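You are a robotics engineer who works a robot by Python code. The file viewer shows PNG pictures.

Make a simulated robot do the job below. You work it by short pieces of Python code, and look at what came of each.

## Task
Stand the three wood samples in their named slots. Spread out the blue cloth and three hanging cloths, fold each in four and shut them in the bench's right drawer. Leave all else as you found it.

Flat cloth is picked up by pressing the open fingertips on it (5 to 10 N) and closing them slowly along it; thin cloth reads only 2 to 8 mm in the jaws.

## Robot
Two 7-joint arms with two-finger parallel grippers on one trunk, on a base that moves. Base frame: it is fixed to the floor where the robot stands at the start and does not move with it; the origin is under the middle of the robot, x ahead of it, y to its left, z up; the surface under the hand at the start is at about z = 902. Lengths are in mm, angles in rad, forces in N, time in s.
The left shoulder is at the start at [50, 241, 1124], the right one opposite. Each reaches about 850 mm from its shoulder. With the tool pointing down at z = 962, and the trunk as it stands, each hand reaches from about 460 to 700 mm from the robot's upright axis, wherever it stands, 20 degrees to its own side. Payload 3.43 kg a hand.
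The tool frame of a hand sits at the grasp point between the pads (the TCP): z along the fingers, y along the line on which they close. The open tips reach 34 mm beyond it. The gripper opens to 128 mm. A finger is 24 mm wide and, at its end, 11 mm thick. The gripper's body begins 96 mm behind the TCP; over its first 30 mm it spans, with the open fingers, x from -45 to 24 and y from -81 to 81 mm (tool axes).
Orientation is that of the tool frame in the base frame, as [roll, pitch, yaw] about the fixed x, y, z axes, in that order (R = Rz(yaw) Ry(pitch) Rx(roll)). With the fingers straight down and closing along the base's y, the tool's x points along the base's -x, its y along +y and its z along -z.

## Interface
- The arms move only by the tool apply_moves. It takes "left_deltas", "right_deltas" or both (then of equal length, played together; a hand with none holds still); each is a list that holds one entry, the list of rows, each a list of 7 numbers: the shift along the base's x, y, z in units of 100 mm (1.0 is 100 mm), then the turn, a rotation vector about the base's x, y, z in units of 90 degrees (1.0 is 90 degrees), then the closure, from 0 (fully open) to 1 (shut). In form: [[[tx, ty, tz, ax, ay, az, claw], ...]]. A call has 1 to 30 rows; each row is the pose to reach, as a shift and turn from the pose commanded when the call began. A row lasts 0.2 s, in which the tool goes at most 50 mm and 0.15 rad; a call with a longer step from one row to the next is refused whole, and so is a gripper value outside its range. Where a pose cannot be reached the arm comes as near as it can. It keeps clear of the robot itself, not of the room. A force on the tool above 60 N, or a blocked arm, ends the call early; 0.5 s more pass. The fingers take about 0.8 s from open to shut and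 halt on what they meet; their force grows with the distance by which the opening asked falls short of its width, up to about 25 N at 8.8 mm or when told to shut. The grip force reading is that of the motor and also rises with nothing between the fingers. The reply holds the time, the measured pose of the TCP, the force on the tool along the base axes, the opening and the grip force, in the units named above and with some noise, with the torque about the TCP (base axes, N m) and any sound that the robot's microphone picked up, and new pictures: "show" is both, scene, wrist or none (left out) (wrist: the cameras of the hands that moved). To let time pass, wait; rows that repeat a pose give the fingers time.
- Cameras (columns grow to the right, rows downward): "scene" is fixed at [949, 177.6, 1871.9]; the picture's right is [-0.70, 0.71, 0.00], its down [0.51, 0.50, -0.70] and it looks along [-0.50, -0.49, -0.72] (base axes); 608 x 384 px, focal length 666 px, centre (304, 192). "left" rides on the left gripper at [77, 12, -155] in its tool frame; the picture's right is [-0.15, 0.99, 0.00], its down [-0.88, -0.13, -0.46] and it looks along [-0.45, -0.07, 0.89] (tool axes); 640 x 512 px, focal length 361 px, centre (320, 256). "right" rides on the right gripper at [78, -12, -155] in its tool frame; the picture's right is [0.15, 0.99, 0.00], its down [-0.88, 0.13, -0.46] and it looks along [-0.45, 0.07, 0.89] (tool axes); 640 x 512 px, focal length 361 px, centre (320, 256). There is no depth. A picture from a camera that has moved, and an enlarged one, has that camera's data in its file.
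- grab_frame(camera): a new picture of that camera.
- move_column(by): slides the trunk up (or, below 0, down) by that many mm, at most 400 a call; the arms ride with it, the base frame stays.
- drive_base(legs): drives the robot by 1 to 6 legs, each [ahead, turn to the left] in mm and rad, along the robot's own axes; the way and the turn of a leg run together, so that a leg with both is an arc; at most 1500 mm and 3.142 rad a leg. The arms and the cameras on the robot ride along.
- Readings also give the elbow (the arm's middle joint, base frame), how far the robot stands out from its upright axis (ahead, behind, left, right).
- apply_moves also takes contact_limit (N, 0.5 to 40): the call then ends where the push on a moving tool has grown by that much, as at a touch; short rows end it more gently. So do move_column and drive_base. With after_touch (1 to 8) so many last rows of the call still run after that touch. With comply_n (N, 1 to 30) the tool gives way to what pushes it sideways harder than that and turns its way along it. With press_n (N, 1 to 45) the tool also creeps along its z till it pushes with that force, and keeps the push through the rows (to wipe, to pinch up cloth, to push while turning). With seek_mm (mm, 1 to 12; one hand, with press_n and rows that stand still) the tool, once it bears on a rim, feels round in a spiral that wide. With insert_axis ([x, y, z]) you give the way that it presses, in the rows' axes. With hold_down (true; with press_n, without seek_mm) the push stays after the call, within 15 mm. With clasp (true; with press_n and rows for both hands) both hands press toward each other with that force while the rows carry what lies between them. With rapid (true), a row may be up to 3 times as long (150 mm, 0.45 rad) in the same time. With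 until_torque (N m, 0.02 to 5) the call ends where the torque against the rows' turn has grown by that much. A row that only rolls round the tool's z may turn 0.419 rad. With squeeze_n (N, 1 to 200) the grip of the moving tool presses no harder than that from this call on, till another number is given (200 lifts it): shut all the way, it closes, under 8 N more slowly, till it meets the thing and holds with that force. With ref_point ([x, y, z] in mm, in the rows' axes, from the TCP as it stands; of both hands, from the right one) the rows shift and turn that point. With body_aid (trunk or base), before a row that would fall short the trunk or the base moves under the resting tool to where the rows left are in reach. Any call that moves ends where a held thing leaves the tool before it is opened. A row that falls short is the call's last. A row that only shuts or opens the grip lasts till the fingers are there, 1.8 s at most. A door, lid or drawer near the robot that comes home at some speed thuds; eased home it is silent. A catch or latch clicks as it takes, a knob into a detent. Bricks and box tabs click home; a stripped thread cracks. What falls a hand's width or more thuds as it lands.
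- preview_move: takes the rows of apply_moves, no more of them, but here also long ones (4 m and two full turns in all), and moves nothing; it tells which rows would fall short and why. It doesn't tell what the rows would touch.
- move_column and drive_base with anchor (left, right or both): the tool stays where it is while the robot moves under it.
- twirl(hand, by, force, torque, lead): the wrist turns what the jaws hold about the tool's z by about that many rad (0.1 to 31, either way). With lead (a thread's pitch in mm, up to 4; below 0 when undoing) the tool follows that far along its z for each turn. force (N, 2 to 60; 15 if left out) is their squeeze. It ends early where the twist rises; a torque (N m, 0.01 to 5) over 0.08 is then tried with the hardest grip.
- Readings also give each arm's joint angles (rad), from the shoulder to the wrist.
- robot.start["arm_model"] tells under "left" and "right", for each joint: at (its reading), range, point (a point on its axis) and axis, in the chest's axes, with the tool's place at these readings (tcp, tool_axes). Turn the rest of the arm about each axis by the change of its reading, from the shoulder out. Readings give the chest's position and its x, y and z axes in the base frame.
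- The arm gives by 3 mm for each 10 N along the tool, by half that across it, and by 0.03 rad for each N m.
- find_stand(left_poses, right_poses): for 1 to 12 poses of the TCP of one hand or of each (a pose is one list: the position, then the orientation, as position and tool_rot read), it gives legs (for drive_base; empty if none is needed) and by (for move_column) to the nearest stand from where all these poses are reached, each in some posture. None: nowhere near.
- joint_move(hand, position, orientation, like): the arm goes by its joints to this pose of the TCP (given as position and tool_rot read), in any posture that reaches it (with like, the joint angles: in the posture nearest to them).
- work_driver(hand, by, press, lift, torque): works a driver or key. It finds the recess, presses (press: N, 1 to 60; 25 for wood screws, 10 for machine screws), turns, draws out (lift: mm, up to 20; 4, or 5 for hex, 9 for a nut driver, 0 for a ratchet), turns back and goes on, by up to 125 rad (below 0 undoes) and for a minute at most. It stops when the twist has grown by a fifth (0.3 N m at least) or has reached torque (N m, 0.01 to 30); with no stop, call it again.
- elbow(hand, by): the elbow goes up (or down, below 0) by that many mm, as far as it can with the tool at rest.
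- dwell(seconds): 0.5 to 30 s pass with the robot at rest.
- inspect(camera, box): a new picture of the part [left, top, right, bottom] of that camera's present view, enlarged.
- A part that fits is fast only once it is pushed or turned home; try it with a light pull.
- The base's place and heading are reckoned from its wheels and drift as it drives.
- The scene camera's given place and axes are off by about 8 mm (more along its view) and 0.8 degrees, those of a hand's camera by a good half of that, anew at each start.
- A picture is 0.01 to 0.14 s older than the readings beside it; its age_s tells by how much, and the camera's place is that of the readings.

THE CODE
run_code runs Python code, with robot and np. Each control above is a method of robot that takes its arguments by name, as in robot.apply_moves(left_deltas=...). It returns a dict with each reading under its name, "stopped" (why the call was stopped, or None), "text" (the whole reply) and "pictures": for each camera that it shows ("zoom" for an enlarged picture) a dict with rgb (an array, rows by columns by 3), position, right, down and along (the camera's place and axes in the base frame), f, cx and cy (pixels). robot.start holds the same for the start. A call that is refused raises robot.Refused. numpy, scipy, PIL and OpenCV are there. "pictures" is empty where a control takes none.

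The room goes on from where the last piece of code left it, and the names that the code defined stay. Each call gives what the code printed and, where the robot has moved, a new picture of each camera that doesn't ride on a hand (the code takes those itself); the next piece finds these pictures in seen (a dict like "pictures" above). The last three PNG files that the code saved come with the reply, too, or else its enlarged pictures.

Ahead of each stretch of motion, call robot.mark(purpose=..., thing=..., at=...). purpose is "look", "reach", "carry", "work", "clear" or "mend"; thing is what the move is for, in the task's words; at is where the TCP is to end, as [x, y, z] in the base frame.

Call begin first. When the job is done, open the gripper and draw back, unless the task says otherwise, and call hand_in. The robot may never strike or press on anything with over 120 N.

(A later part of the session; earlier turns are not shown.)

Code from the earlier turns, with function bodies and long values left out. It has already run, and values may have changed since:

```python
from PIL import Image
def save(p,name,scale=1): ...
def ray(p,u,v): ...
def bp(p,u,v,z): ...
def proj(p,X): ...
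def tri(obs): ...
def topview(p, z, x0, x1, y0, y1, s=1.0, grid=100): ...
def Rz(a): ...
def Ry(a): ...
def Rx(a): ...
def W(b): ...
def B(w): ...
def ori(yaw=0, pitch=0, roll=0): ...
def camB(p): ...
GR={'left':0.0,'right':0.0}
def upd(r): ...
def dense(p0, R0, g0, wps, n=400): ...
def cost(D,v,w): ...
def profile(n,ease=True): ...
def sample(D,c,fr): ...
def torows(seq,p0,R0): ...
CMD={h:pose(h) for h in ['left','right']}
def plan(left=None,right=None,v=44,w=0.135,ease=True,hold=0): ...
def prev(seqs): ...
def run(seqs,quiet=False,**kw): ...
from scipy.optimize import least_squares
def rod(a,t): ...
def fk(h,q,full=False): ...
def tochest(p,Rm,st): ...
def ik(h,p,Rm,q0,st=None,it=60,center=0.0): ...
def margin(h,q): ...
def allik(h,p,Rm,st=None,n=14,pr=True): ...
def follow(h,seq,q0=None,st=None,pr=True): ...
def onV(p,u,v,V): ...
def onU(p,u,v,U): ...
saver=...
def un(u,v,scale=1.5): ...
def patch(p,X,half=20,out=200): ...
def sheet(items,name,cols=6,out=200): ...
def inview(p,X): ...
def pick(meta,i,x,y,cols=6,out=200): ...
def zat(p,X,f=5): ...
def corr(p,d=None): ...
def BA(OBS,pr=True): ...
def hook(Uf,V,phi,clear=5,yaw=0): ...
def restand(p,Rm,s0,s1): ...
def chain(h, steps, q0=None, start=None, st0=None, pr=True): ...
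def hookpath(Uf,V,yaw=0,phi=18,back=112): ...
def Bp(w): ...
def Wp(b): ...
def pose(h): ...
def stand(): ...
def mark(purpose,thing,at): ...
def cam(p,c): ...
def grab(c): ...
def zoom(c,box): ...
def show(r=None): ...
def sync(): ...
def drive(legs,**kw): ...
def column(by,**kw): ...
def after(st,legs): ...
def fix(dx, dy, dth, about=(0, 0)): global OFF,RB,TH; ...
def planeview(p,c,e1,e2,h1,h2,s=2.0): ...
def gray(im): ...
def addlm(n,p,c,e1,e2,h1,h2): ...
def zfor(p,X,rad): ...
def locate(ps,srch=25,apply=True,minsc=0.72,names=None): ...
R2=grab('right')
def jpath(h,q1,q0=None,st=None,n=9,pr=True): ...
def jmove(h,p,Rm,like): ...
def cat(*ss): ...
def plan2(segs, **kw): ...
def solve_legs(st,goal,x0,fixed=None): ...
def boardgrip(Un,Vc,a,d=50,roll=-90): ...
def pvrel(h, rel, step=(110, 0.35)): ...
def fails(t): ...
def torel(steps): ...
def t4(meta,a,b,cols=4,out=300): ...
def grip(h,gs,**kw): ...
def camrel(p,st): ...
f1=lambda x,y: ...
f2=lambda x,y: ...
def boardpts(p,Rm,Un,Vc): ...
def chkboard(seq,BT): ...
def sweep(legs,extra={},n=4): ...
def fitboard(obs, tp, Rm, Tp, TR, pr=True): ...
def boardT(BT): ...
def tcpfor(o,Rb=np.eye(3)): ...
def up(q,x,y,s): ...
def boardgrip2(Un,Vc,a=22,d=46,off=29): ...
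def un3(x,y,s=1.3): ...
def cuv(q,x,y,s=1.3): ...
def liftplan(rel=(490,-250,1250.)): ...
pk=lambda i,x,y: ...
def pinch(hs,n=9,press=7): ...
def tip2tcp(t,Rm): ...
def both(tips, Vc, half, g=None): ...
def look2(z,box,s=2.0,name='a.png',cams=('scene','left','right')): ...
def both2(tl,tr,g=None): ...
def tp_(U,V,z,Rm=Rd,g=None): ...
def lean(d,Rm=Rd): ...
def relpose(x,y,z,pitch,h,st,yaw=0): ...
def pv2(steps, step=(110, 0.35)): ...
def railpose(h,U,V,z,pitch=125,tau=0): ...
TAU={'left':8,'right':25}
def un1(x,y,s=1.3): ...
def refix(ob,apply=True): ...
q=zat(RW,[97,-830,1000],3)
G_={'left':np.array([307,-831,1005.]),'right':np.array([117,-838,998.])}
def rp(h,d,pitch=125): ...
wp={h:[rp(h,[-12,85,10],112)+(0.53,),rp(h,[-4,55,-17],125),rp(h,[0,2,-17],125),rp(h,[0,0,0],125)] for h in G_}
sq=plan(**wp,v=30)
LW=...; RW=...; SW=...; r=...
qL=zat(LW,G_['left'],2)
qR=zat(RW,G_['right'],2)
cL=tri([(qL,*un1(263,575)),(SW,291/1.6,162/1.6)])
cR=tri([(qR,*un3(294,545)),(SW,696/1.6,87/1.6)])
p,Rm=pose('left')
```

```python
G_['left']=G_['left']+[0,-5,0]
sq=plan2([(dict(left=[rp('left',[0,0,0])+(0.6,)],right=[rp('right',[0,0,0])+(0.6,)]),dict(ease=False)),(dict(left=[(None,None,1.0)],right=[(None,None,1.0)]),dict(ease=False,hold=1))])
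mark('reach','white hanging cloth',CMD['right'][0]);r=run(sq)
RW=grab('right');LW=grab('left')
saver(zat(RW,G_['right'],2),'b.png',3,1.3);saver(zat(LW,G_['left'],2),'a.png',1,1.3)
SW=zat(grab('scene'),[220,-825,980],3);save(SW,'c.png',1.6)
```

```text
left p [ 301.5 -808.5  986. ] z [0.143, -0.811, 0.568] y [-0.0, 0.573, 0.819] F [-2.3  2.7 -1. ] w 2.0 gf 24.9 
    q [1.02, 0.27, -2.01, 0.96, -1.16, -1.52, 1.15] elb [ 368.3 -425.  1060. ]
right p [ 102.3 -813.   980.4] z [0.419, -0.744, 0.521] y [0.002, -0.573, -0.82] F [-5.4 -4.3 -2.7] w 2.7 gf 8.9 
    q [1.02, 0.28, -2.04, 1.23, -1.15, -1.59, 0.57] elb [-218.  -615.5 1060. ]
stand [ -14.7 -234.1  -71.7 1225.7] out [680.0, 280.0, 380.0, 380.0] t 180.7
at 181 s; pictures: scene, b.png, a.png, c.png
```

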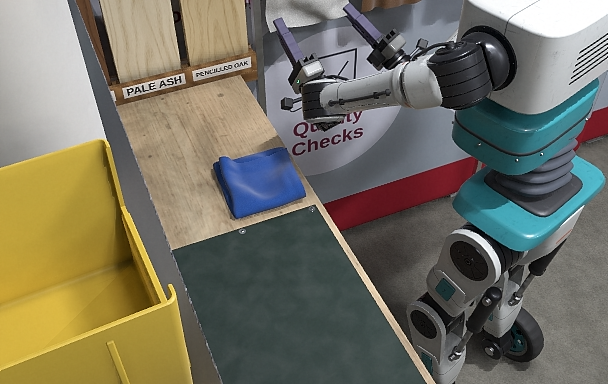

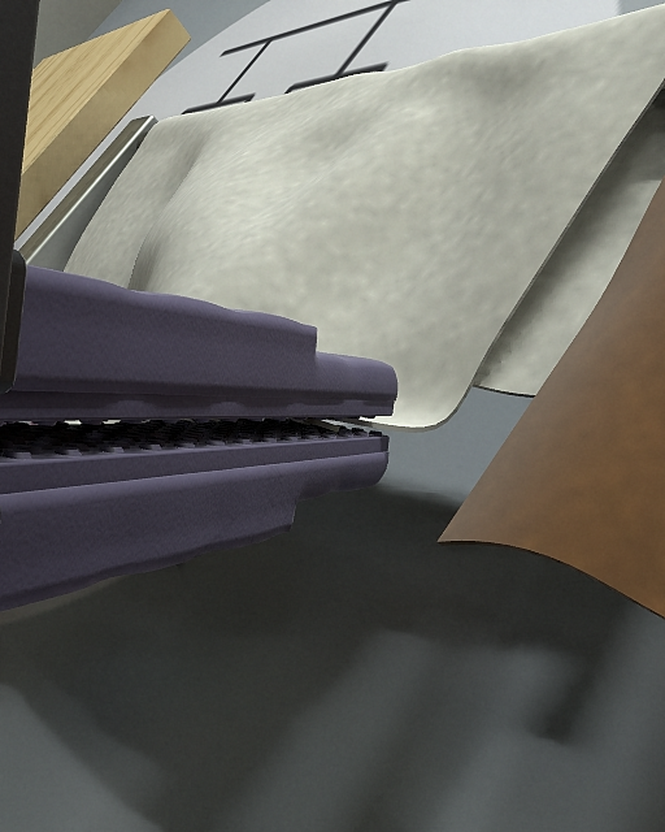

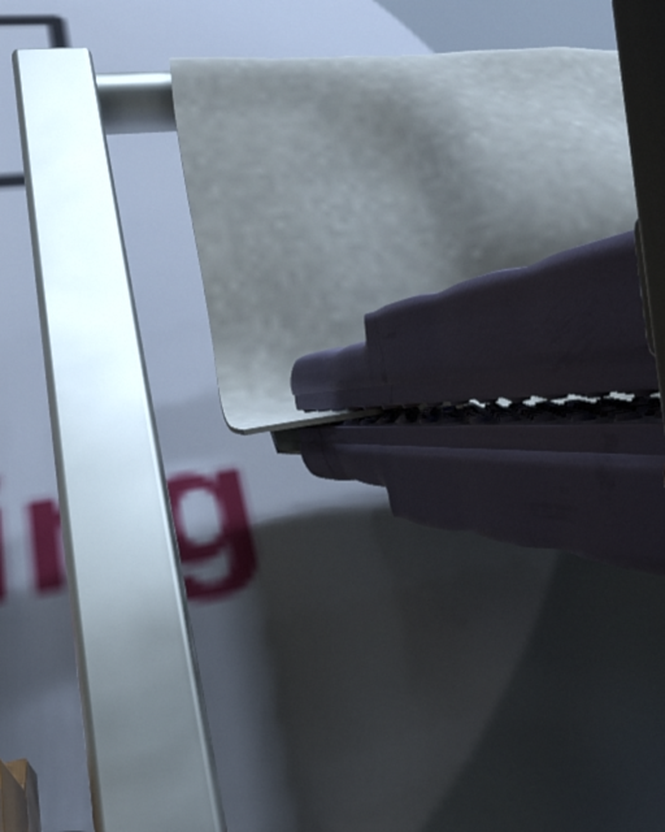

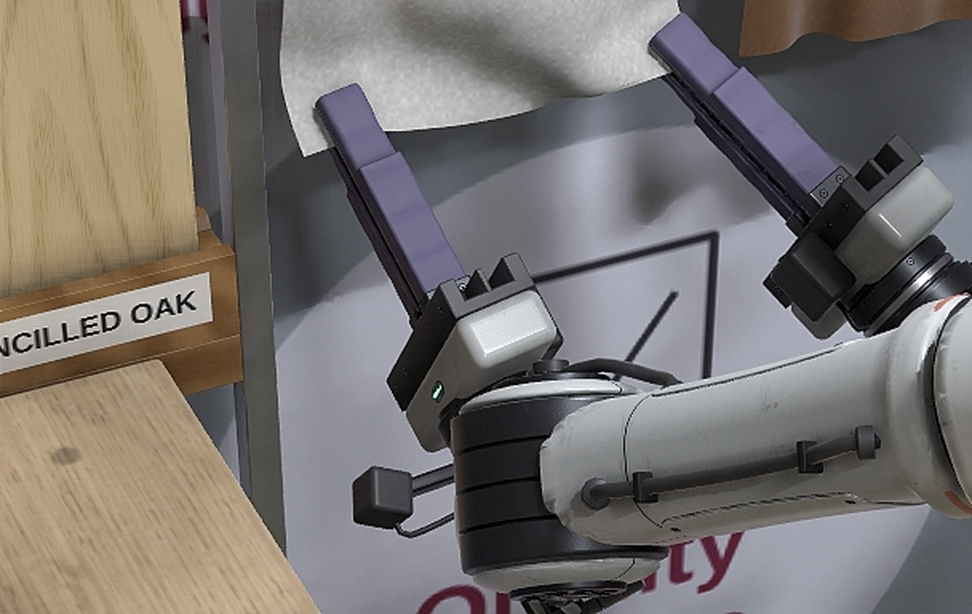

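```python
HALF=95
def hold(U,V,z,pitch,yaw=0,dl=0,g=None):
    # centre of the two fingertips; dl: left hand this much farther ahead than the right
    o={};Q=Rz(np.radians(yaw))
    for h,s in (('left',1),('right',-1)):
        Rm=Rz(np.radians(yaw+90))@railpose(h,0,0,0,pitch,TAU[h])[1]
        o[h]=(tip2tcp(np.array([U,V,z])+Q@[s*dl/2,s*HALF,0],Rm),Rm,g)
    return o
def seqof(lst): return {h:[x[h] for x in lst] for h in ('left','right')}
st=stand();Q=Rz(np.radians(st[2]));cc=np.array([st[0],st[1],0])+Q@[450,15,0];print(cc)
lst=[hold(212,-775,1030,115,-90),hold(212,-735,1120,95,-90),hold(210,-735,1270,80,-90),hold(205,-742,1378,75,-89),hold(170,-705,1330,62,-82),hold(cc[0],cc[1],1140,42,st[2])]
sq=plan(**seqof(lst),v=40);r=prev(sq)
for h in sq: follow(h,sq[h])
```

```text
[ 140.7 -656.7    0. ]
20 rows: every row is in reach
left err 0.0 margin 0.14 jump 0.33 [2.2, 0.49, -1.71, 2.25, 1.4, -1.62, 0.2] [ 423.5 -385.5 1389.5]
right err 0.0 margin 0.01 jump 0.26 [1.46, 0.9, -1.04, 2.4, 1.22, -1.38, -0.26] [-383.6 -625.8 1213.8]
at 181 s; pictures: scene
```

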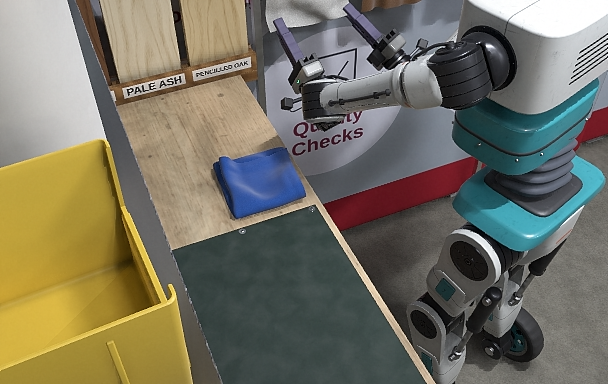

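```python
sq=plan(**seqof(lst),v=36)
mark('carry','white hanging cloth',lst[-1]['right'][0]);r=run(sq)
RW=grab('right');LW=grab('left');saver(RW,'b.png',3,1.2);saver(LW,'a.png',1,1.2)
```

```text
left p [ 219.2 -607.1 1165.2] z [0.338, -0.587, -0.736] y [0.234, -0.705, 0.67] F [-3.6  3.4  0.9] w 2.0 gf 25.2 
    q [2.23, 0.49, -1.76, 2.24, 1.41, -1.57, 0.2] elb [ 420.2 -377.2 1398. ]
right p [  30.4 -671.4 1162.5] z [0.593, -0.448, -0.669] y [-0.23, 0.703, -0.674] F [-2.1  0.3 -1.9] w 2.7 gf 8.7 
    q [1.31, 0.82, -0.88, 2.39, 1.16, -1.49, -0.31] elb [-368.  -628.3 1180. ]
stand [ -14.7 -234.1  -71.7 1226.5] out [470.0, 280.0, 430.0, 530.0] t 185.7
at 186 s; pictures: scene, b.png, a.png
```

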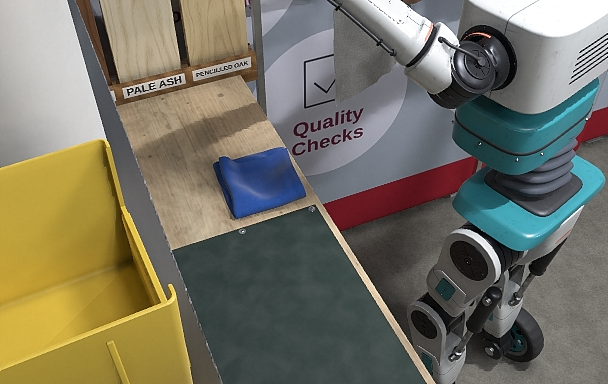

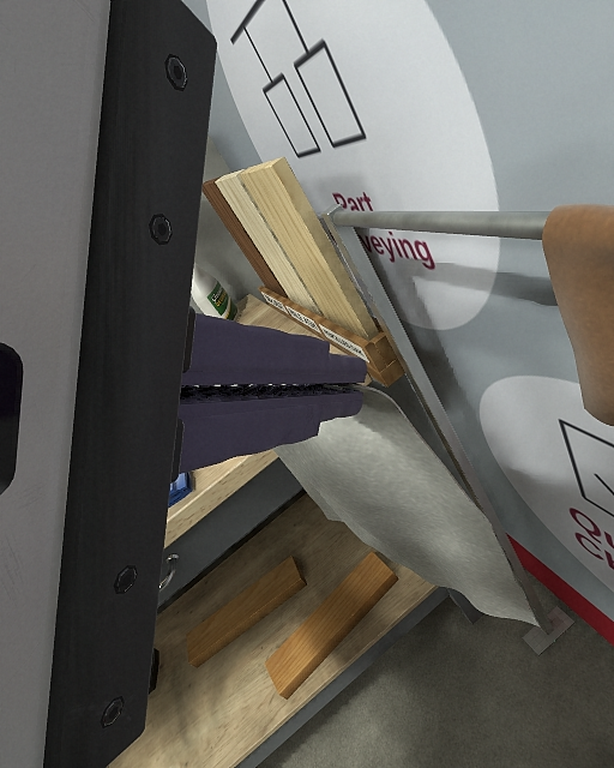

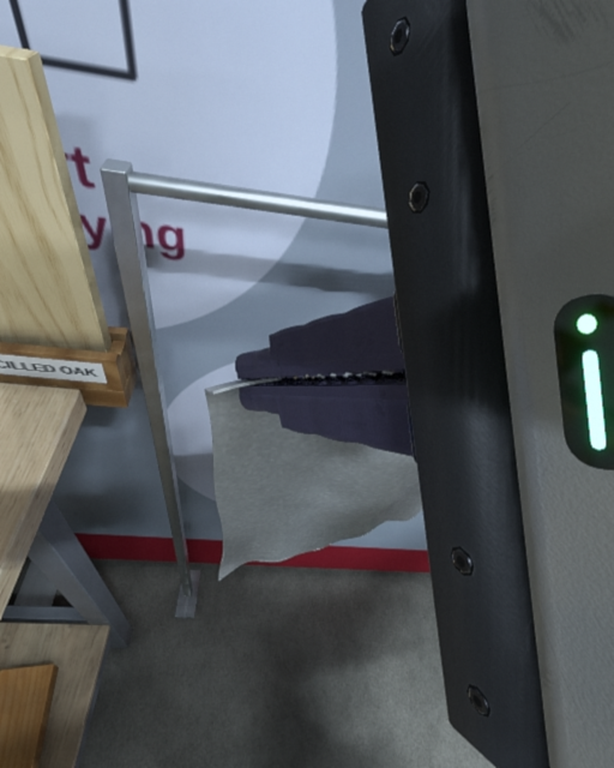

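```python
M1=(100,-170,0,1226);legs=solve_legs(stand(),M1,[(-90,40),(0,32),(170,0)]);print(legs)
mark('carry','white hanging cloth',[520,-260,1163]);r=drive(legs)
RW=grab('right');LW=grab('left');saver(RW,'b.png',3,1.2);saver(LW,'a.png',1,1.2)
locate([RW,LW],apply=False)
SW=zat(grab('scene'),[480,-155,980],2);save(SW,'c.png',1.6)
```

```text
[[-83.6, 40.3], [-0.0, 31.4], [165.6, 0.0]]
left p [ 527.2  -56.3 1165.2] z [0.662, 0.147, -0.735] y [0.742, 0.01, 0.67] F [-2.4 -0.7  1.9] w 2.0 gf 24.8 
    q [2.23, 0.48, -1.76, 2.24, 1.41, -1.58, 0.21] elb [ 370.7  204.3 1398. ]
right p [ 530.2 -255.7 1162.8] z [0.607, 0.425, -0.671] y [-0.741, -0.002, -0.672] F [ 0.2 -3.2 -2.6] w 2.7 gf 9.2 
    q [1.31, 0.82, -0.87, 2.39, 1.17, -1.5, -0.31] elb [ 367.5 -621.5 1180. ]
stand [  96.7 -163.9   -0.  1226.5] out [470.0, 280.0, 430.0, 530.0] t 191.4
no landmarks
at 192 s; pictures: scene, b.png, a.png, c.png
```

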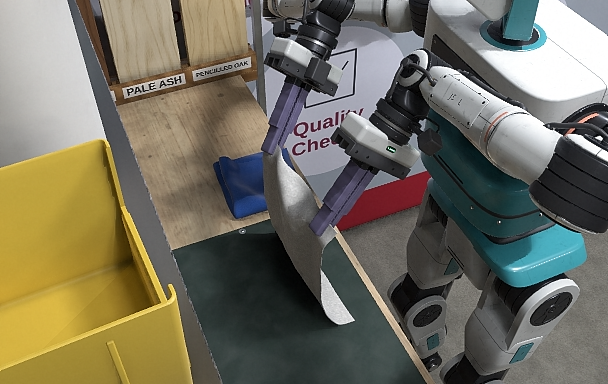

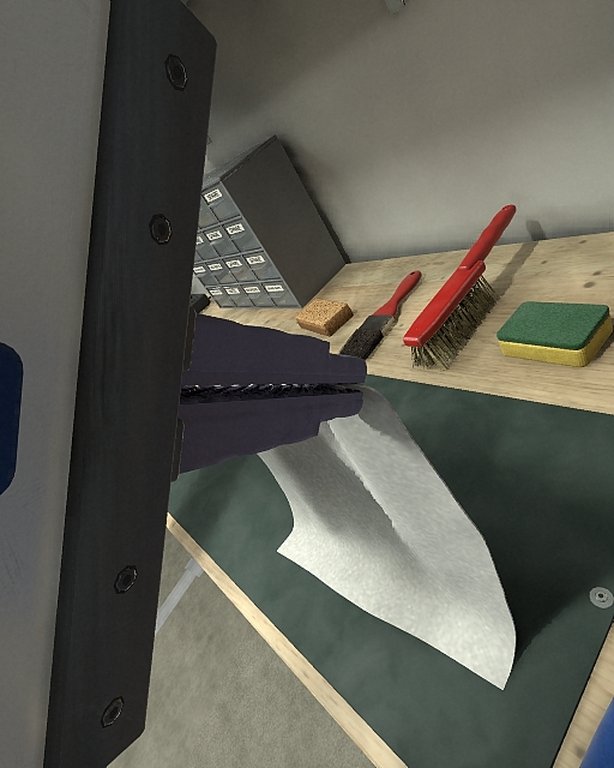

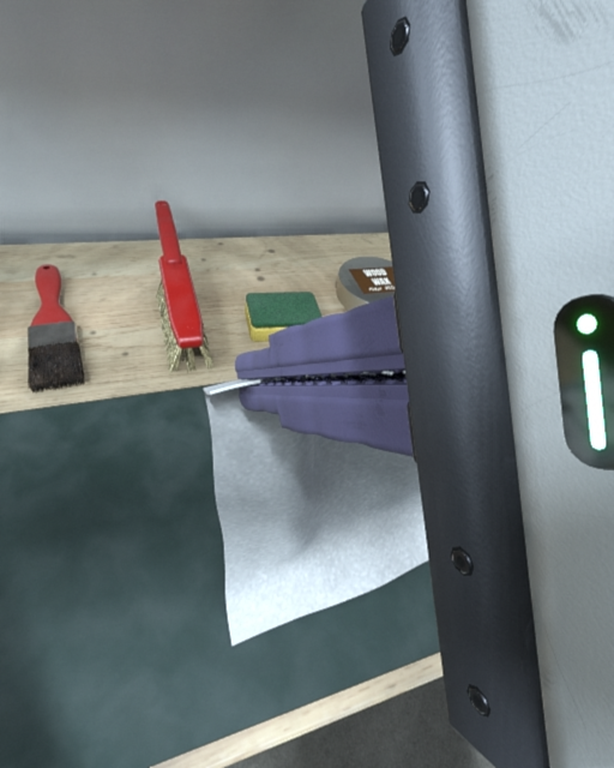

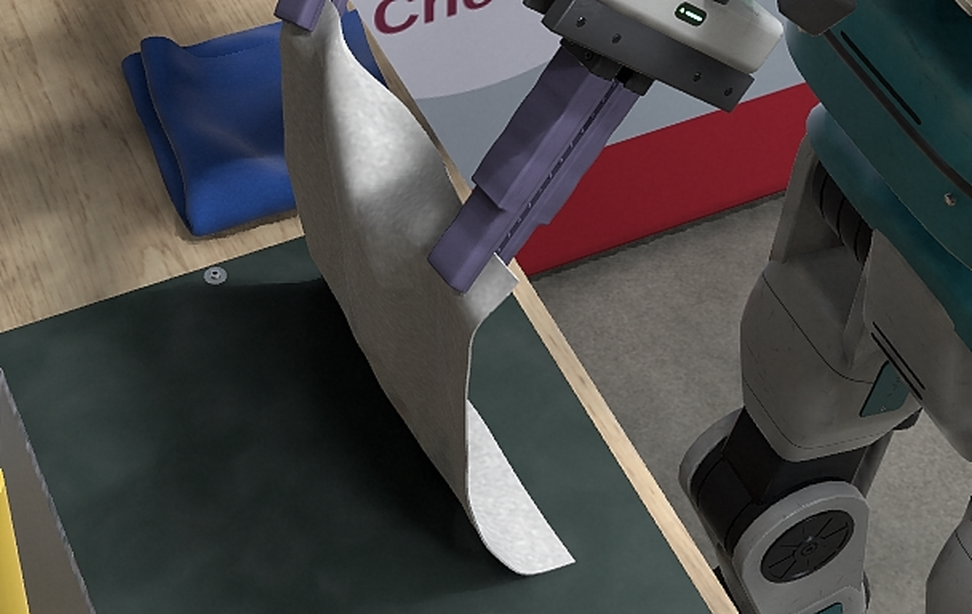

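```python
print('corner L',bp(SW,575/1.6,562/1.6,906),bp(LW,*un1(232,644,1.2),906),'corner R',bp(RW,*un3(505,689,1.2),906),bp(RW,*un3(277,551,1.2),906),'screw',bp(RW,*un3(600,597,1.2),906.4))
Image.fromarray(planeview(SW,[520,-40,1030],[-1,0,0],[0,0,-1],100,150,2.5)).save('a.png')
for h in CMD: p,Rm=pose(h);print(p+34*Rm[:,2])
```

```text
corner L [484.6 -31.5 906. ] [486.9 -30.8 906. ] corner R [ 511.9 -276.4  906. ] [491.4 -31.6 906. ] screw [ 595.9 -302.8  906.4]
[ 549.7  -51.3 1140.2]
[ 550.8 -241.3 1140. ]
at 192 s; pictures: a.png
```

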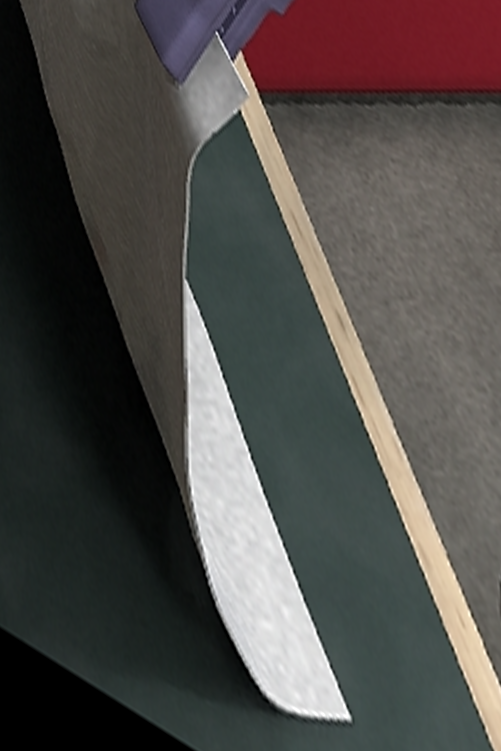

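```python
Vw=-150
a=[hold(540,Vw,1168,36),hold(490,Vw,1182,30),hold(436,Vw,1176,26)]
b=[hold(460,Vw,1153,26,dl=4),hold(515,Vw,1101,24,dl=6),hold(615,Vw,1002,16,dl=6),hold(680,Vw,936,8,dl=6)]
sq=plan2([(seqof(a),dict(v=20,hold=2)),(seqof(b),dict(v=26))]);r=prev(sq)
if 'every row' in r['text']:
    mark('mend','white hanging cloth',a[-1]['right'][0]);r=run({h:s[:len(plan(**seqof(a),v=20,hold=2)[h])] for h,s in sq.items()})
    SW=zat(grab('scene'),[470,-155,1000],1.8);save(SW,'c.png',1.6)
    RW=grab('right');saver(RW,'b.png',3,1.2)
```

```text
26 rows: every row is in reach
left p [ 421.7  -59.8 1205.5] z [0.436, 0.142, -0.889] y [0.898, 0.001, 0.441] F [-0.4 -0.1  1.7] w 2.0 gf 25.3 
    q [2.35, 0.49, -1.52, 2.22, 1.94, -1.69, 0.16] elb [ 345.3  205.9 1427. ]
right p [ 422.7 -259.5 1203.6] z [0.4, 0.423, -0.813] y [-0.898, 0.004, -0.44] F [-1.3 -2.  -2.9] w 2.7 gf 9.2 
    q [1.54, 0.74, -0.72, 2.43, 1.71, -1.73, 0.0] elb [ 386.2 -606.4 1234. ]
stand [  97.  -163.9   -0.  1226.8] out [360.0, 280.0, 430.0, 510.0] t 194.4
at 195 s; pictures: scene, c.png, b.png
```

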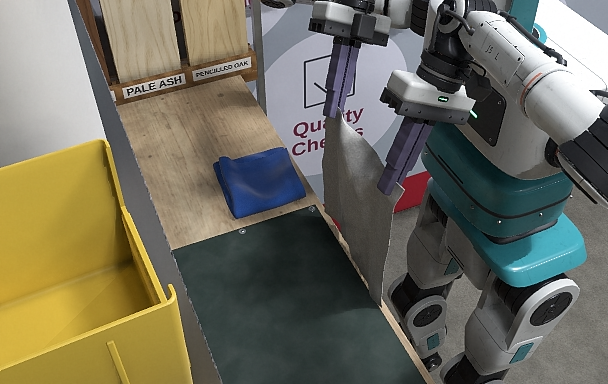

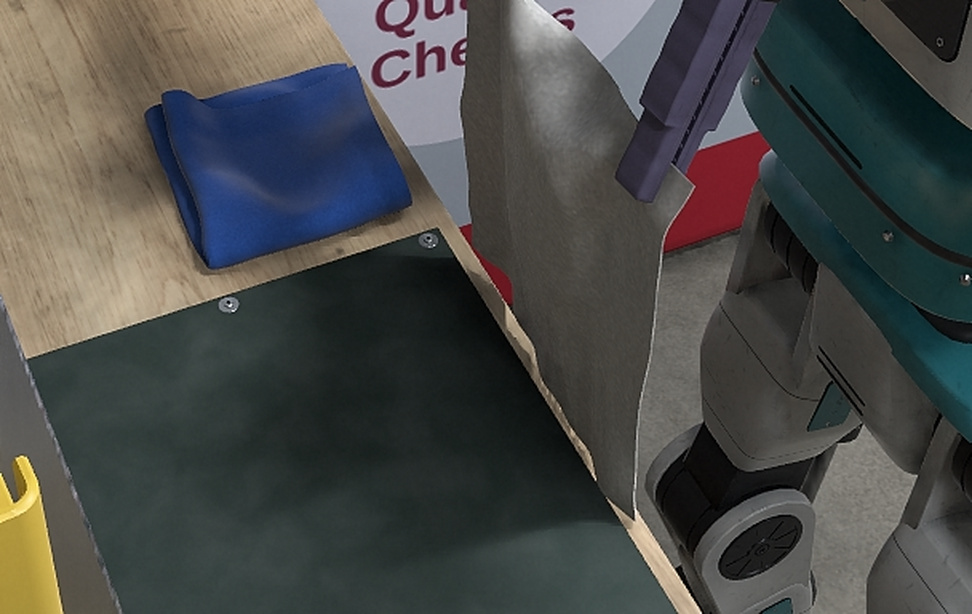

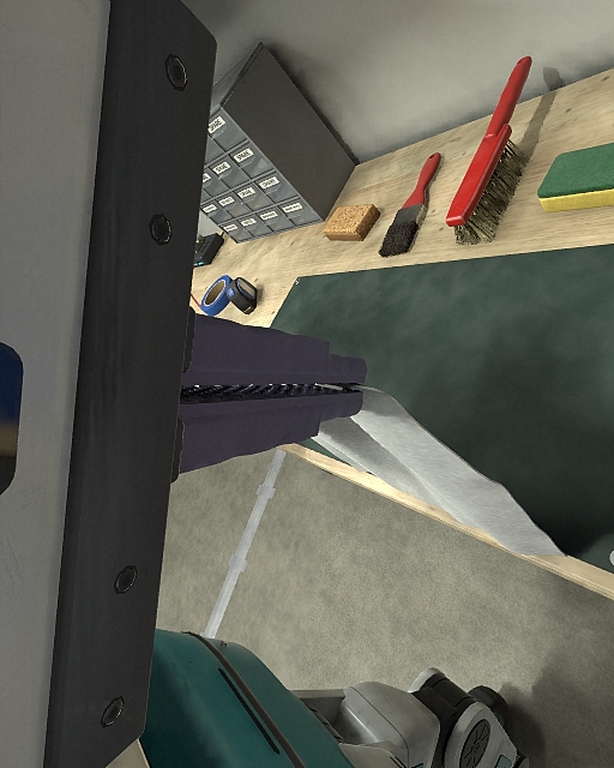

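```python
b=[hold(450,Vw,1154,26,dl=4),hold(512,Vw,1100,24,dl=6),hold(612,Vw,1002,16,dl=6),hold(680,Vw,936,8,dl=6)]
sq=plan(**seqof(b),v=26);r=prev(sq)
if 'every row' in r['text']:
    mark('work','white hanging cloth',b[-1]['right'][0]);r=run(sq)
    ps=look2(905,(400,760,-320,20),1.6)
```

```text
15 rows: every row is in reach
left p [678.3 -59.3 968.8] z [0.139, 0.135, -0.981] y [0.99, -0.002, 0.14] F [-1.9 -2.4 -1.2] w 2.0 gf 24.7 
    q [1.71, 0.23, -1.9, 1.19, 1.61, -1.37, -0.61] elb [ 450.3  129.6 1262. ]
right p [ 672.5 -259.5  966.2] z [0.126, 0.424, -0.897] y [-0.99, -0.002, -0.141] F [-0.6 -1.3 -0.6] w 2.7 gf 9.3 
    q [1.15, 0.5, -1.03, 1.36, 1.38, -1.4, -0.88] elb [ 408.8 -539.2 1120. ]
stand [  97.  -163.9   -0.  1226.2] out [630.0, 280.0, 360.0, 450.0] t 198.3
at 198 s; pictures: scene, a.png
```

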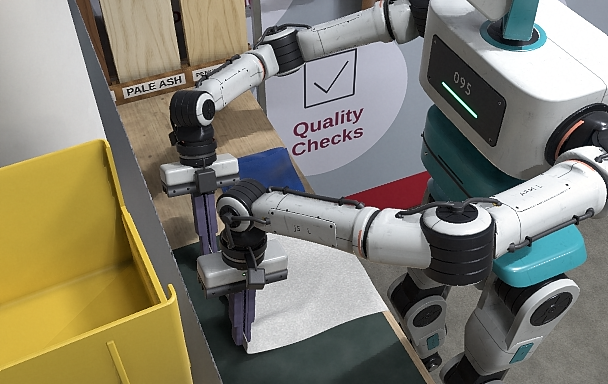

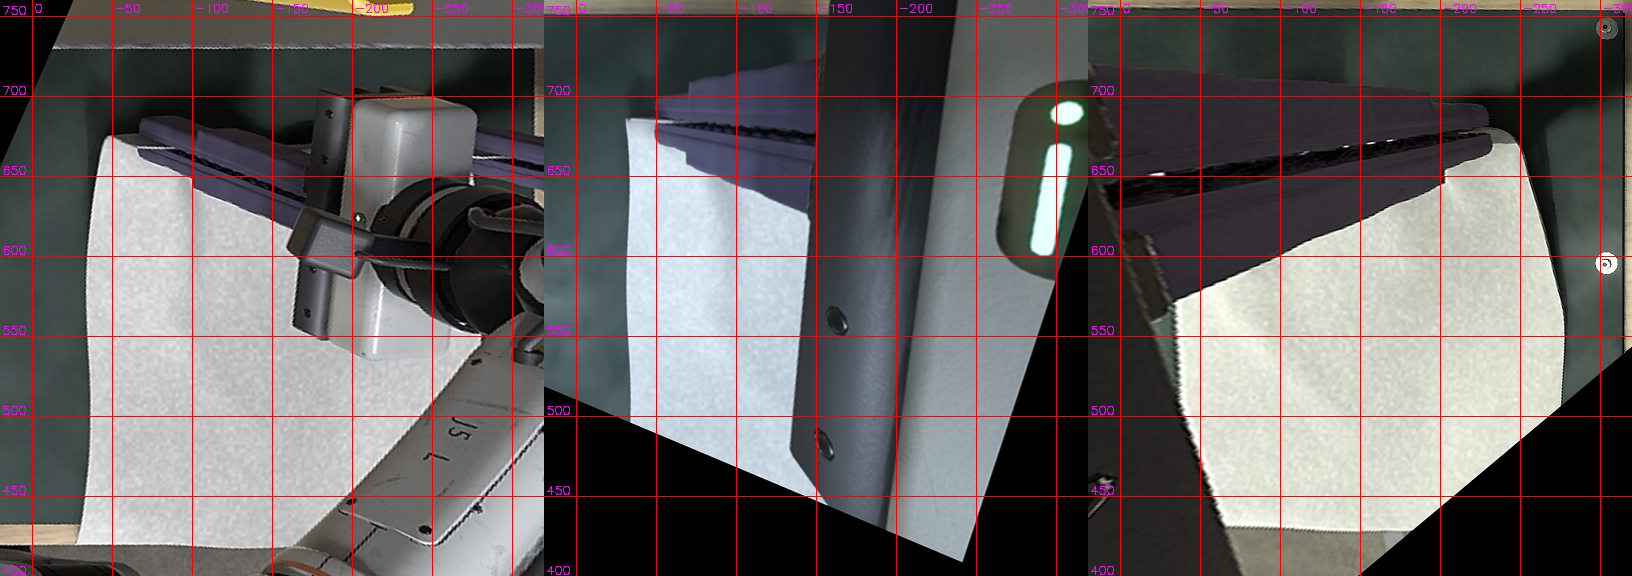

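```python
RV={'left':ori(0,0,90),'right':ori(0,0,-90)}
a=[hold(704,Vw,917,0,dl=2)]
b=[hold(706,Vw,918,0,dl=2,g=0.62)]
c={h:[(hold(712,Vw,940,0)[h][0],a[0][h][1]),(np.array([698,V,995.]),RV[h])] for h,V in (('left',-52),('right',-252))}
sq=plan2([(seqof(a),dict(v=14)),(seqof(b),dict(hold=1)),(c,dict(v=22))]);r=prev(sq)
if 'every row' in r['text']:
    mark('clear','white hanging cloth',c['right'][-1][0]);r=run(sq)
    ps=look2(905,(400,770,-320,20),1.4)
```

```text
12 rows: every row is in reach
left p [698.4 -52.7 994.9] z [0.002, 0.002, -1.0] y [1.0, -0.002, 0.002] F [-1.6 -1.7 -0.1] w 48.6 gf 0.0 
    q [1.66, 0.2, -1.77, 0.9, 1.75, -1.49, -0.89] elb [ 453.1  119.9 1251. ]
right p [ 698.7 -253.   995.1] z [-0.0, 0.0, -1.0] y [-1.0, 0.004, 0.0] F [ 0.5 -1.3 -1.2] w 48.3 gf 0.1 
    q [1.44, 0.13, -1.22, 0.85, 1.25, -1.73, -0.88] elb [ 455.7 -425.4 1191. ]
stand [  97.  -163.9   -0.  1226.2] out [670.0, 280.0, 350.0, 330.0] t 201.3
at 201 s; pictures: scene, a.png
```

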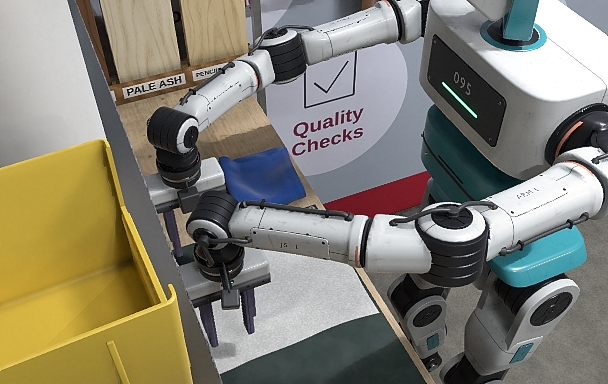

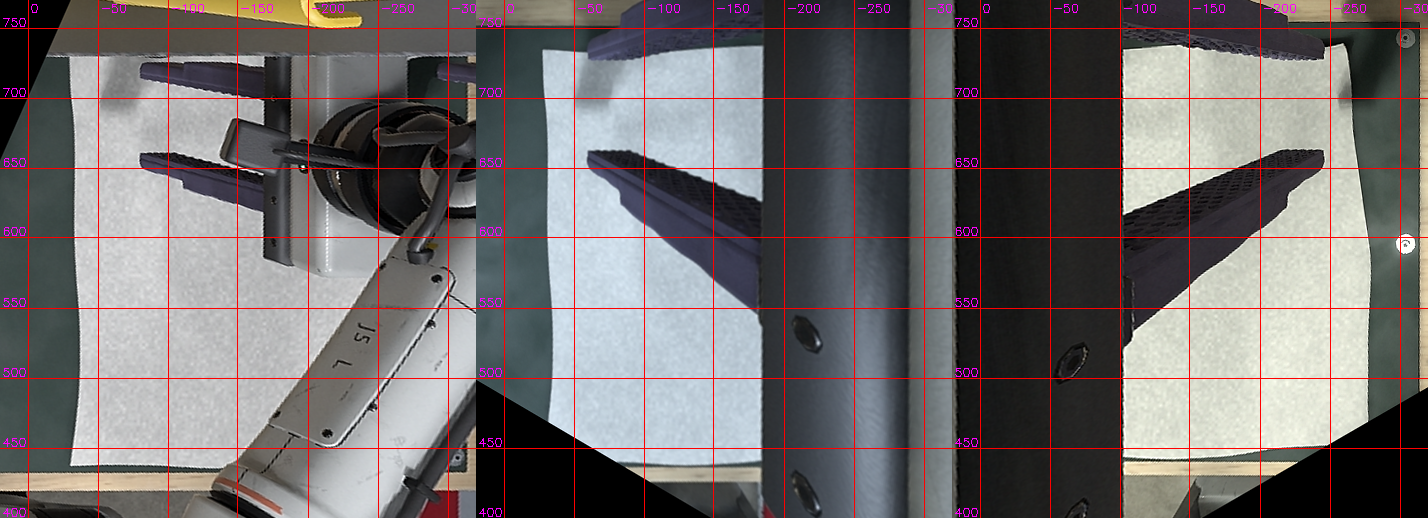

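```python
upd(robot.dwell(seconds=1.0))
def pinch2(P,Rs,g0,shift,zc=939,press=7,n=6,thing=''):
    hs=list(P)
    mark('reach',thing,[*P[hs[-1]],zc])
    r=run(plan(**{h:[([*P[h],zc+22],Rs[h],g0),([*P[h],zc+3.5],Rs[h],g0)] for h in hs},v=26),quiet=True)
    if r['stopped']: show(r);return r
    mark('work',thing,np.array([*P[hs[-1]],zc])+shift)
    seq={h:[(CMD[h][0],CMD[h][1],g0)]*4+[(CMD[h][0]+np.array(shift)*k/n,CMD[h][1],g0+(1-g0)*k/n) for k in range(1,n+1)]+[(CMD[h][0]+shift,CMD[h][1],1.0)]*2 for h in hs}
    return run(seq,press_n=press)
r=pinch2({'left':(700,-49),'right':(704,-242)},RV,0.62,[-18,0,0],thing='white hanging cloth')
ps=look2(905,(400,770,-320,20),1.4)
ims=[]
for h,k in [('left',1),('right',3)]:
    p,Rm=pose(h);ims.append(np.rot90(zat(ps[h],p+34*Rm[:,2],3)['rgb'],k))
Image.fromarray(np.hstack(ims)).save('b.png')
```

```text
left p [684.8 -49.6 938.5] z [0.014, -0.002, -1.0] y [1.0, 0.001, 0.014] F [ 3.5 -2.8  6.1] w 3.4 gf 8.7 
    q [1.6, 0.25, -1.82, 1.02, 1.71, -1.37, -0.83] elb [ 451.2  135.3 1229. ]
right p [ 689.9 -242.   938.9] z [0.011, 0.002, -1.0] y [-1.0, 0.005, -0.011] F [ 6.1 -1.1  7.6] w 3.1 gf 9.3 
    q [1.34, 0.13, -1.27, 0.9, 1.22, -1.63, -0.84] elb [ 451.5 -428.2 1162. ]
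stand [  97.1 -163.8   -0.  1225.8] out [660.0, 280.0, 370.0, 340.0] t 206.3
at 206 s; pictures: scene, a.png, b.png
```

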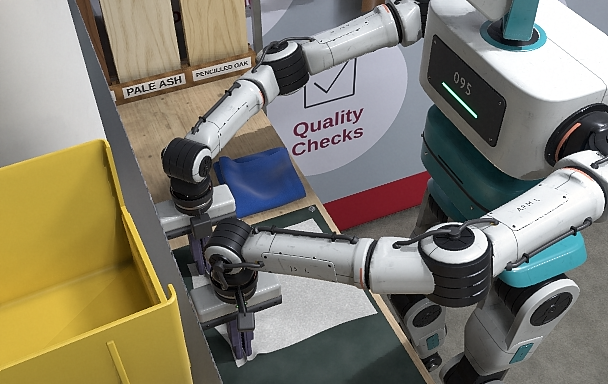

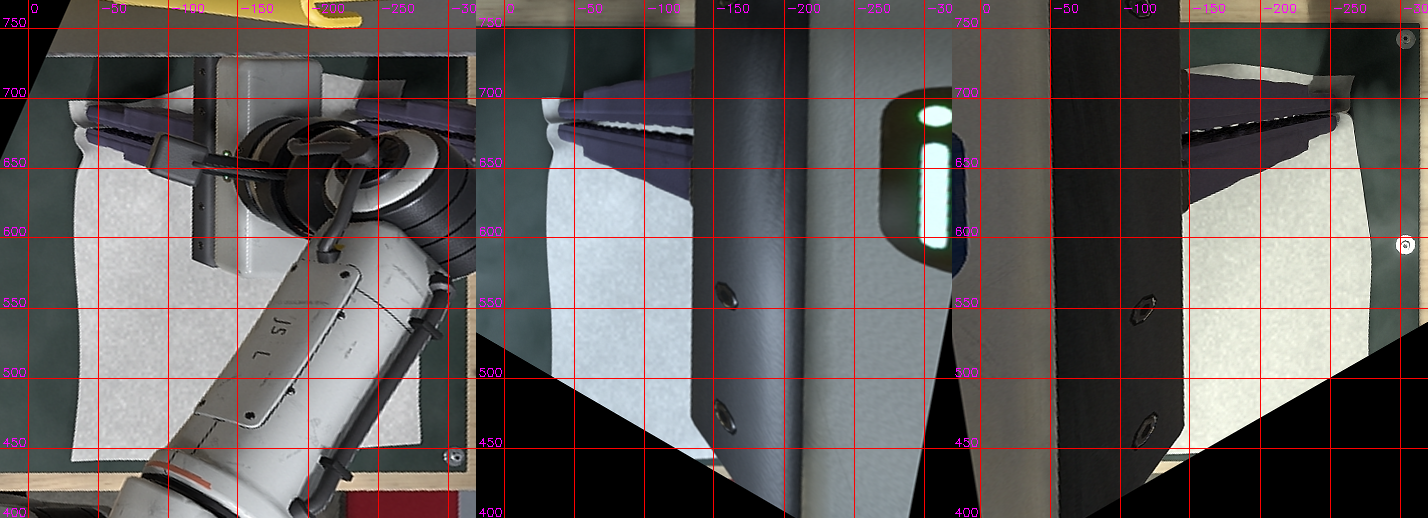

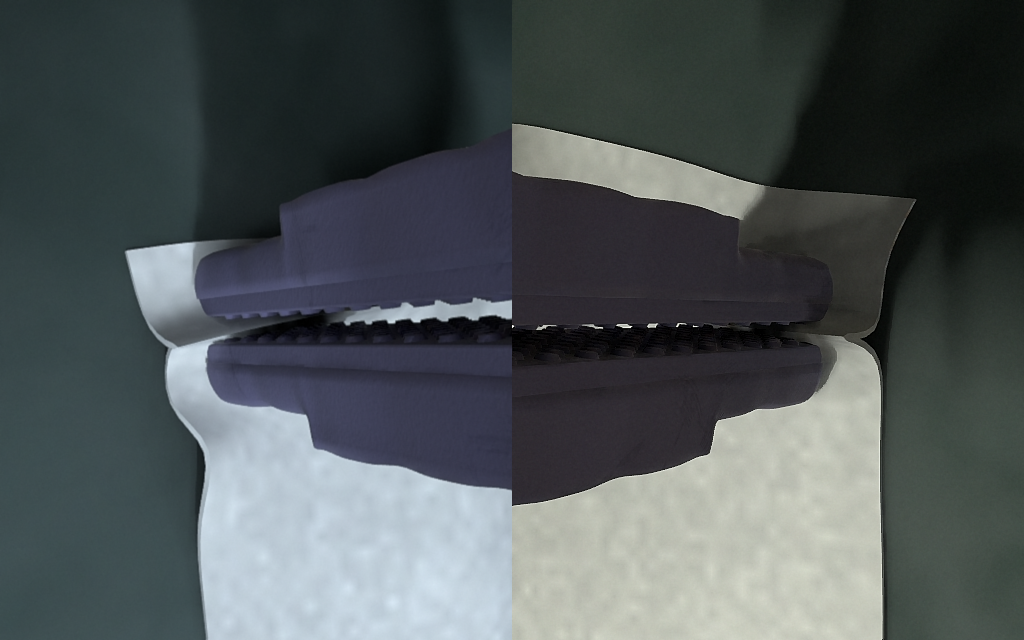

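```python
sync()
def arc(ptsL,ptsR,g=None): return both2(ptsL,ptsR,g)
def lr(pts,dU,V0,V1):
    n=len(pts);L_=[(U,V0[0]+(V1[0]-V0[0])*(i+1)/n,z,ph) for i,(U,z,ph) in enumerate(pts)];R_=[(U+dU[0]+(dU[1]-dU[0])*(i+1)/n,V0[1]+(V1[1]-V0[1])*(i+1)/n,z,ph) for i,(U,z,ph) in enumerate(pts)]
    return L_,R_
wp=arc(*lr([(675,935,2),(635,982,8),(580,992,18),(528,962,28),(505,940,33)],(5,13),(-49.6,-242),(-55,-249)))
sq=plan(**wp,v=22);r=prev(sq)
if 'every row' in r['text']:
    mark('work','white hanging cloth',wp['right'][-1][0]);r=run(sq)
    ps=look2(905,(400,660,-320,20),1.4)
    q=zat(ps['scene'] if False else grab('scene'),[520,-100,925],3.2);save(q,'b.png',1.7)
```

```text
14 rows: every row is in reach
left p [484.5 -54.2 964.5] z [0.532, 0.006, -0.847] y [0.847, 0.0, 0.532] F [-1.9 -1.5  1. ] w 2.7 gf 6.4 
    q [1.76, 0.53, -2.01, 2.4, 0.89, -1.42, 0.42] elb [ 418.6  219.2 1271. ]
right p [ 496.  -248.8  963.4] z [0.53, -0.003, -0.848] y [-0.848, 0.001, -0.53] F [ 0.3 -2.  -2. ] w 2.7 gf 8.8 
    q [1.18, 0.52, -1.46, 2.32, 0.7, -1.81, 0.07] elb [ 406.5 -544.4 1122. ]
stand [  97.  -163.9   -0.  1226.2] out [430.0, 280.0, 450.0, 440.0] t 209.6
at 210 s; pictures: scene, a.png, b.png
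```

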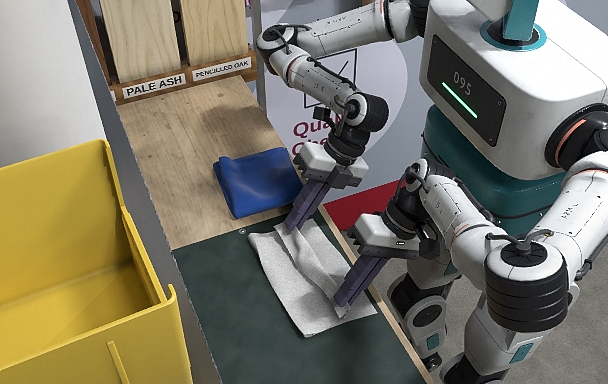

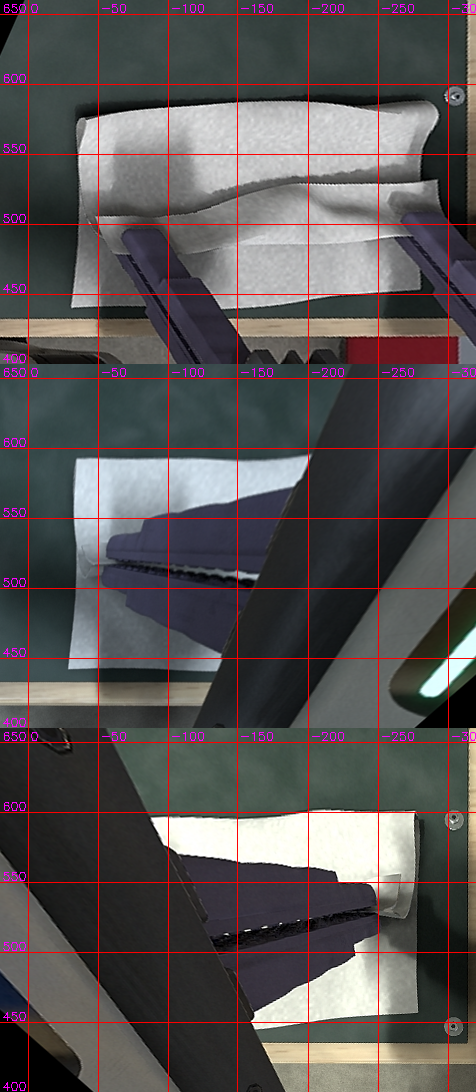

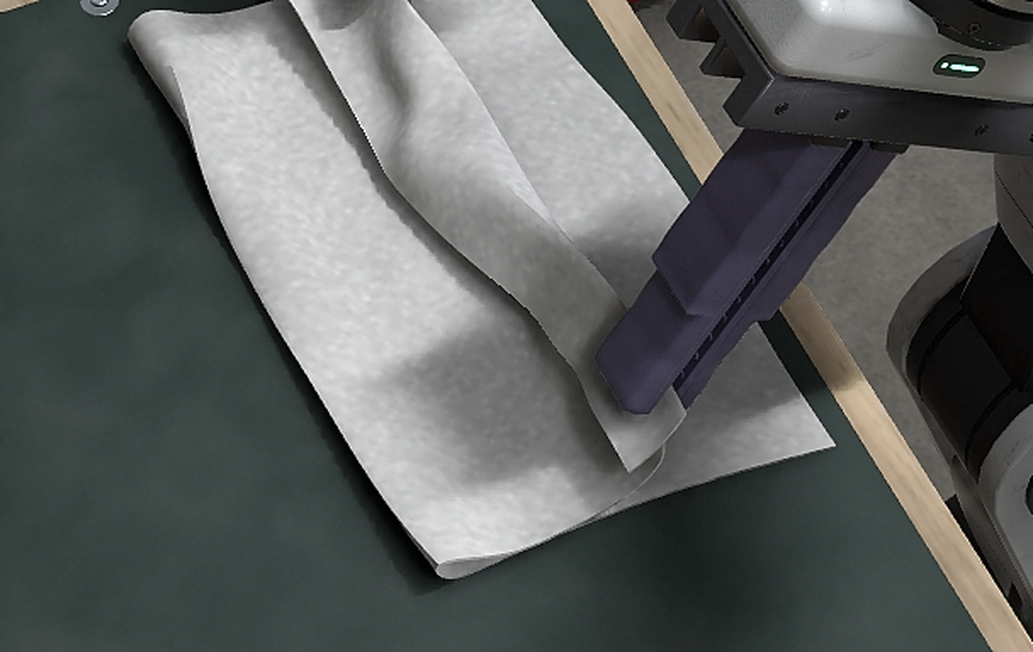

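```python
import inspect as _i
print(pose('left'),pose('right'),stand(),GR)
```

```text
(array([484.5, -54.2, 964.5]), array([[-0. ,  0.8,  0.5],
       [ 1. ,  0. ,  0. ],
       [ 0. ,  0.5, -0.8]])) (array([ 496. , -248.8,  963.4]), array([[-0. , -0.8,  0.5],
       [-1. ,  0. , -0. ],
       [ 0. , -0.5, -0.8]])) (np.float64(96.98290090986038), np.float64(-163.87993483590196), np.float64(-0.04404573423648977), 1226.2) {'left': np.float64(1.0), 'right': np.float64(1.0)}
at 210 s; pictures: none, as the robot has not moved
```

```python
sync()
mark('work','white cloth',tip2tcp([508,-249,927],ori(0,34,-90)))
r=run(plan(**both2([(496,-54,927,34)],[(508,-249,927,34)],1.0),v=20),quiet=True)
mark('clear','white cloth',tip2tcp([450,-249,995],ori(0,15,-90)))
r=run({h:[(CMD[h][0],CMD[h][1],0.7)]*2 for h in CMD})
ps=look2(906,(400,700,-340,40),1.8)
```

```text
left p [476.3 -54.6 954.4] z [0.561, -0.003, -0.828] y [0.828, -0.005, 0.561] F [-1.5  0.7  0.5] w 38.8 gf 0.1 
    q [1.73, 0.52, -2.05, 2.44, 0.79, -1.46, 0.48] elb [ 422.3  215.3 1260. ]
right p [ 489.2 -249.6  955. ] z [0.567, 0.002, -0.824] y [-0.824, -0.007, -0.567] F [ 0.5 -1.1 -1.3] w 38.8 gf 0.2 
    q [1.16, 0.53, -1.52, 2.36, 0.6, -1.81, 0.1] elb [ 403.4 -544.6 1115. ]
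stand [  97.  -163.9   -0.  1226.1] out [440.0, 280.0, 450.0, 440.0] t 211.5
at 212 s; pictures: scene, a.png
```

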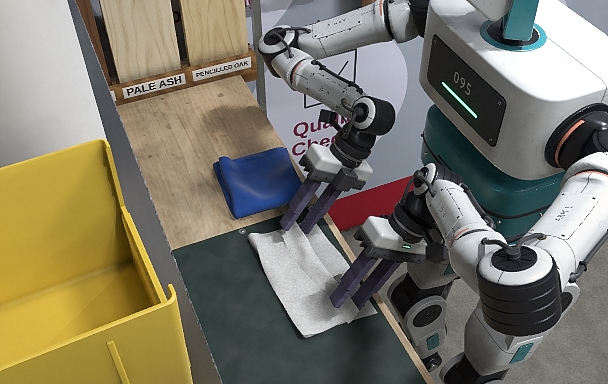

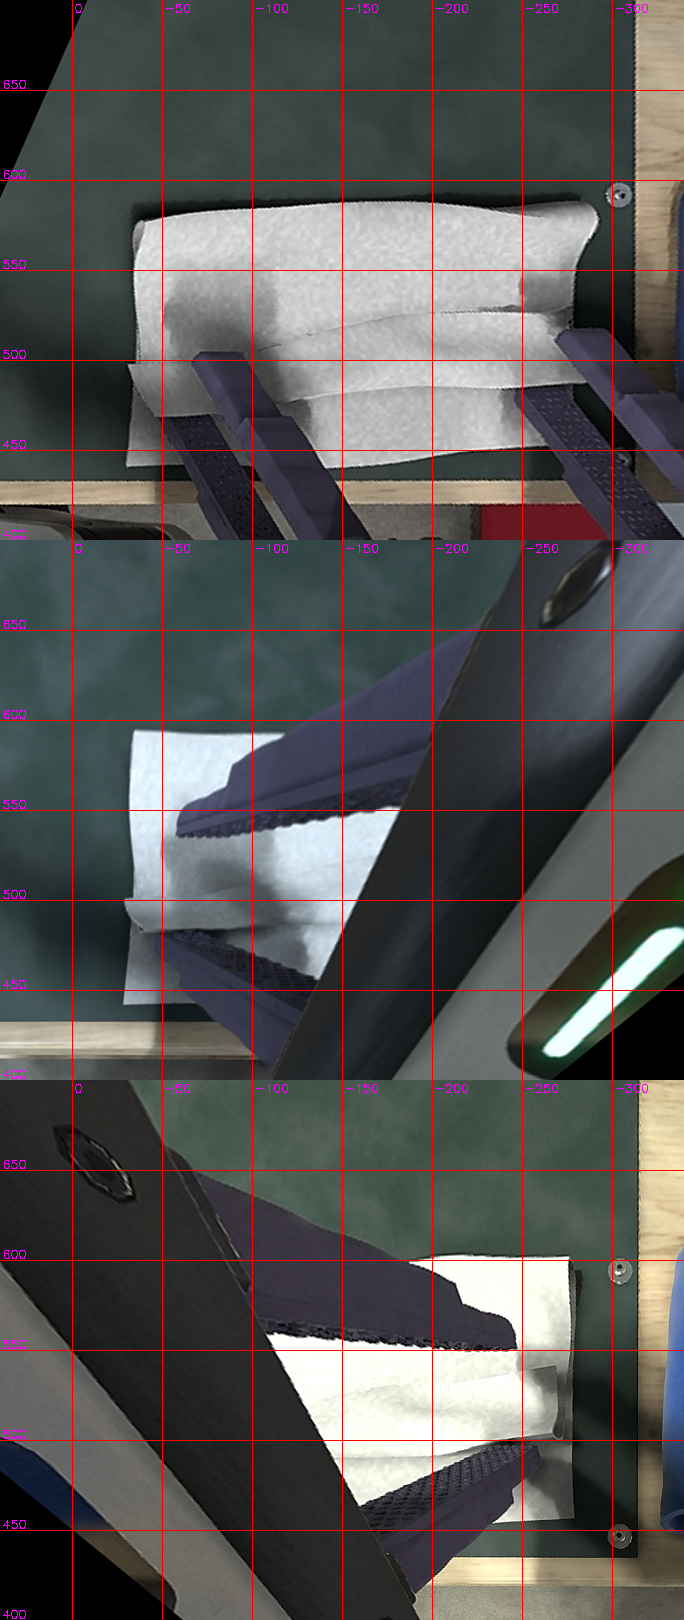

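```python
saver(ps['left'],'a.png',1,1.6);saver(ps['right'],'b.png',3,1.6)
p=zat(grab('scene'),[510,-150,910],4.0);Image.fromarray(p['rgb']).resize((1216,768),Image.LANCZOS).save('c.png')
```

```text
at 212 s; pictures: a.png, b.png, c.png
```

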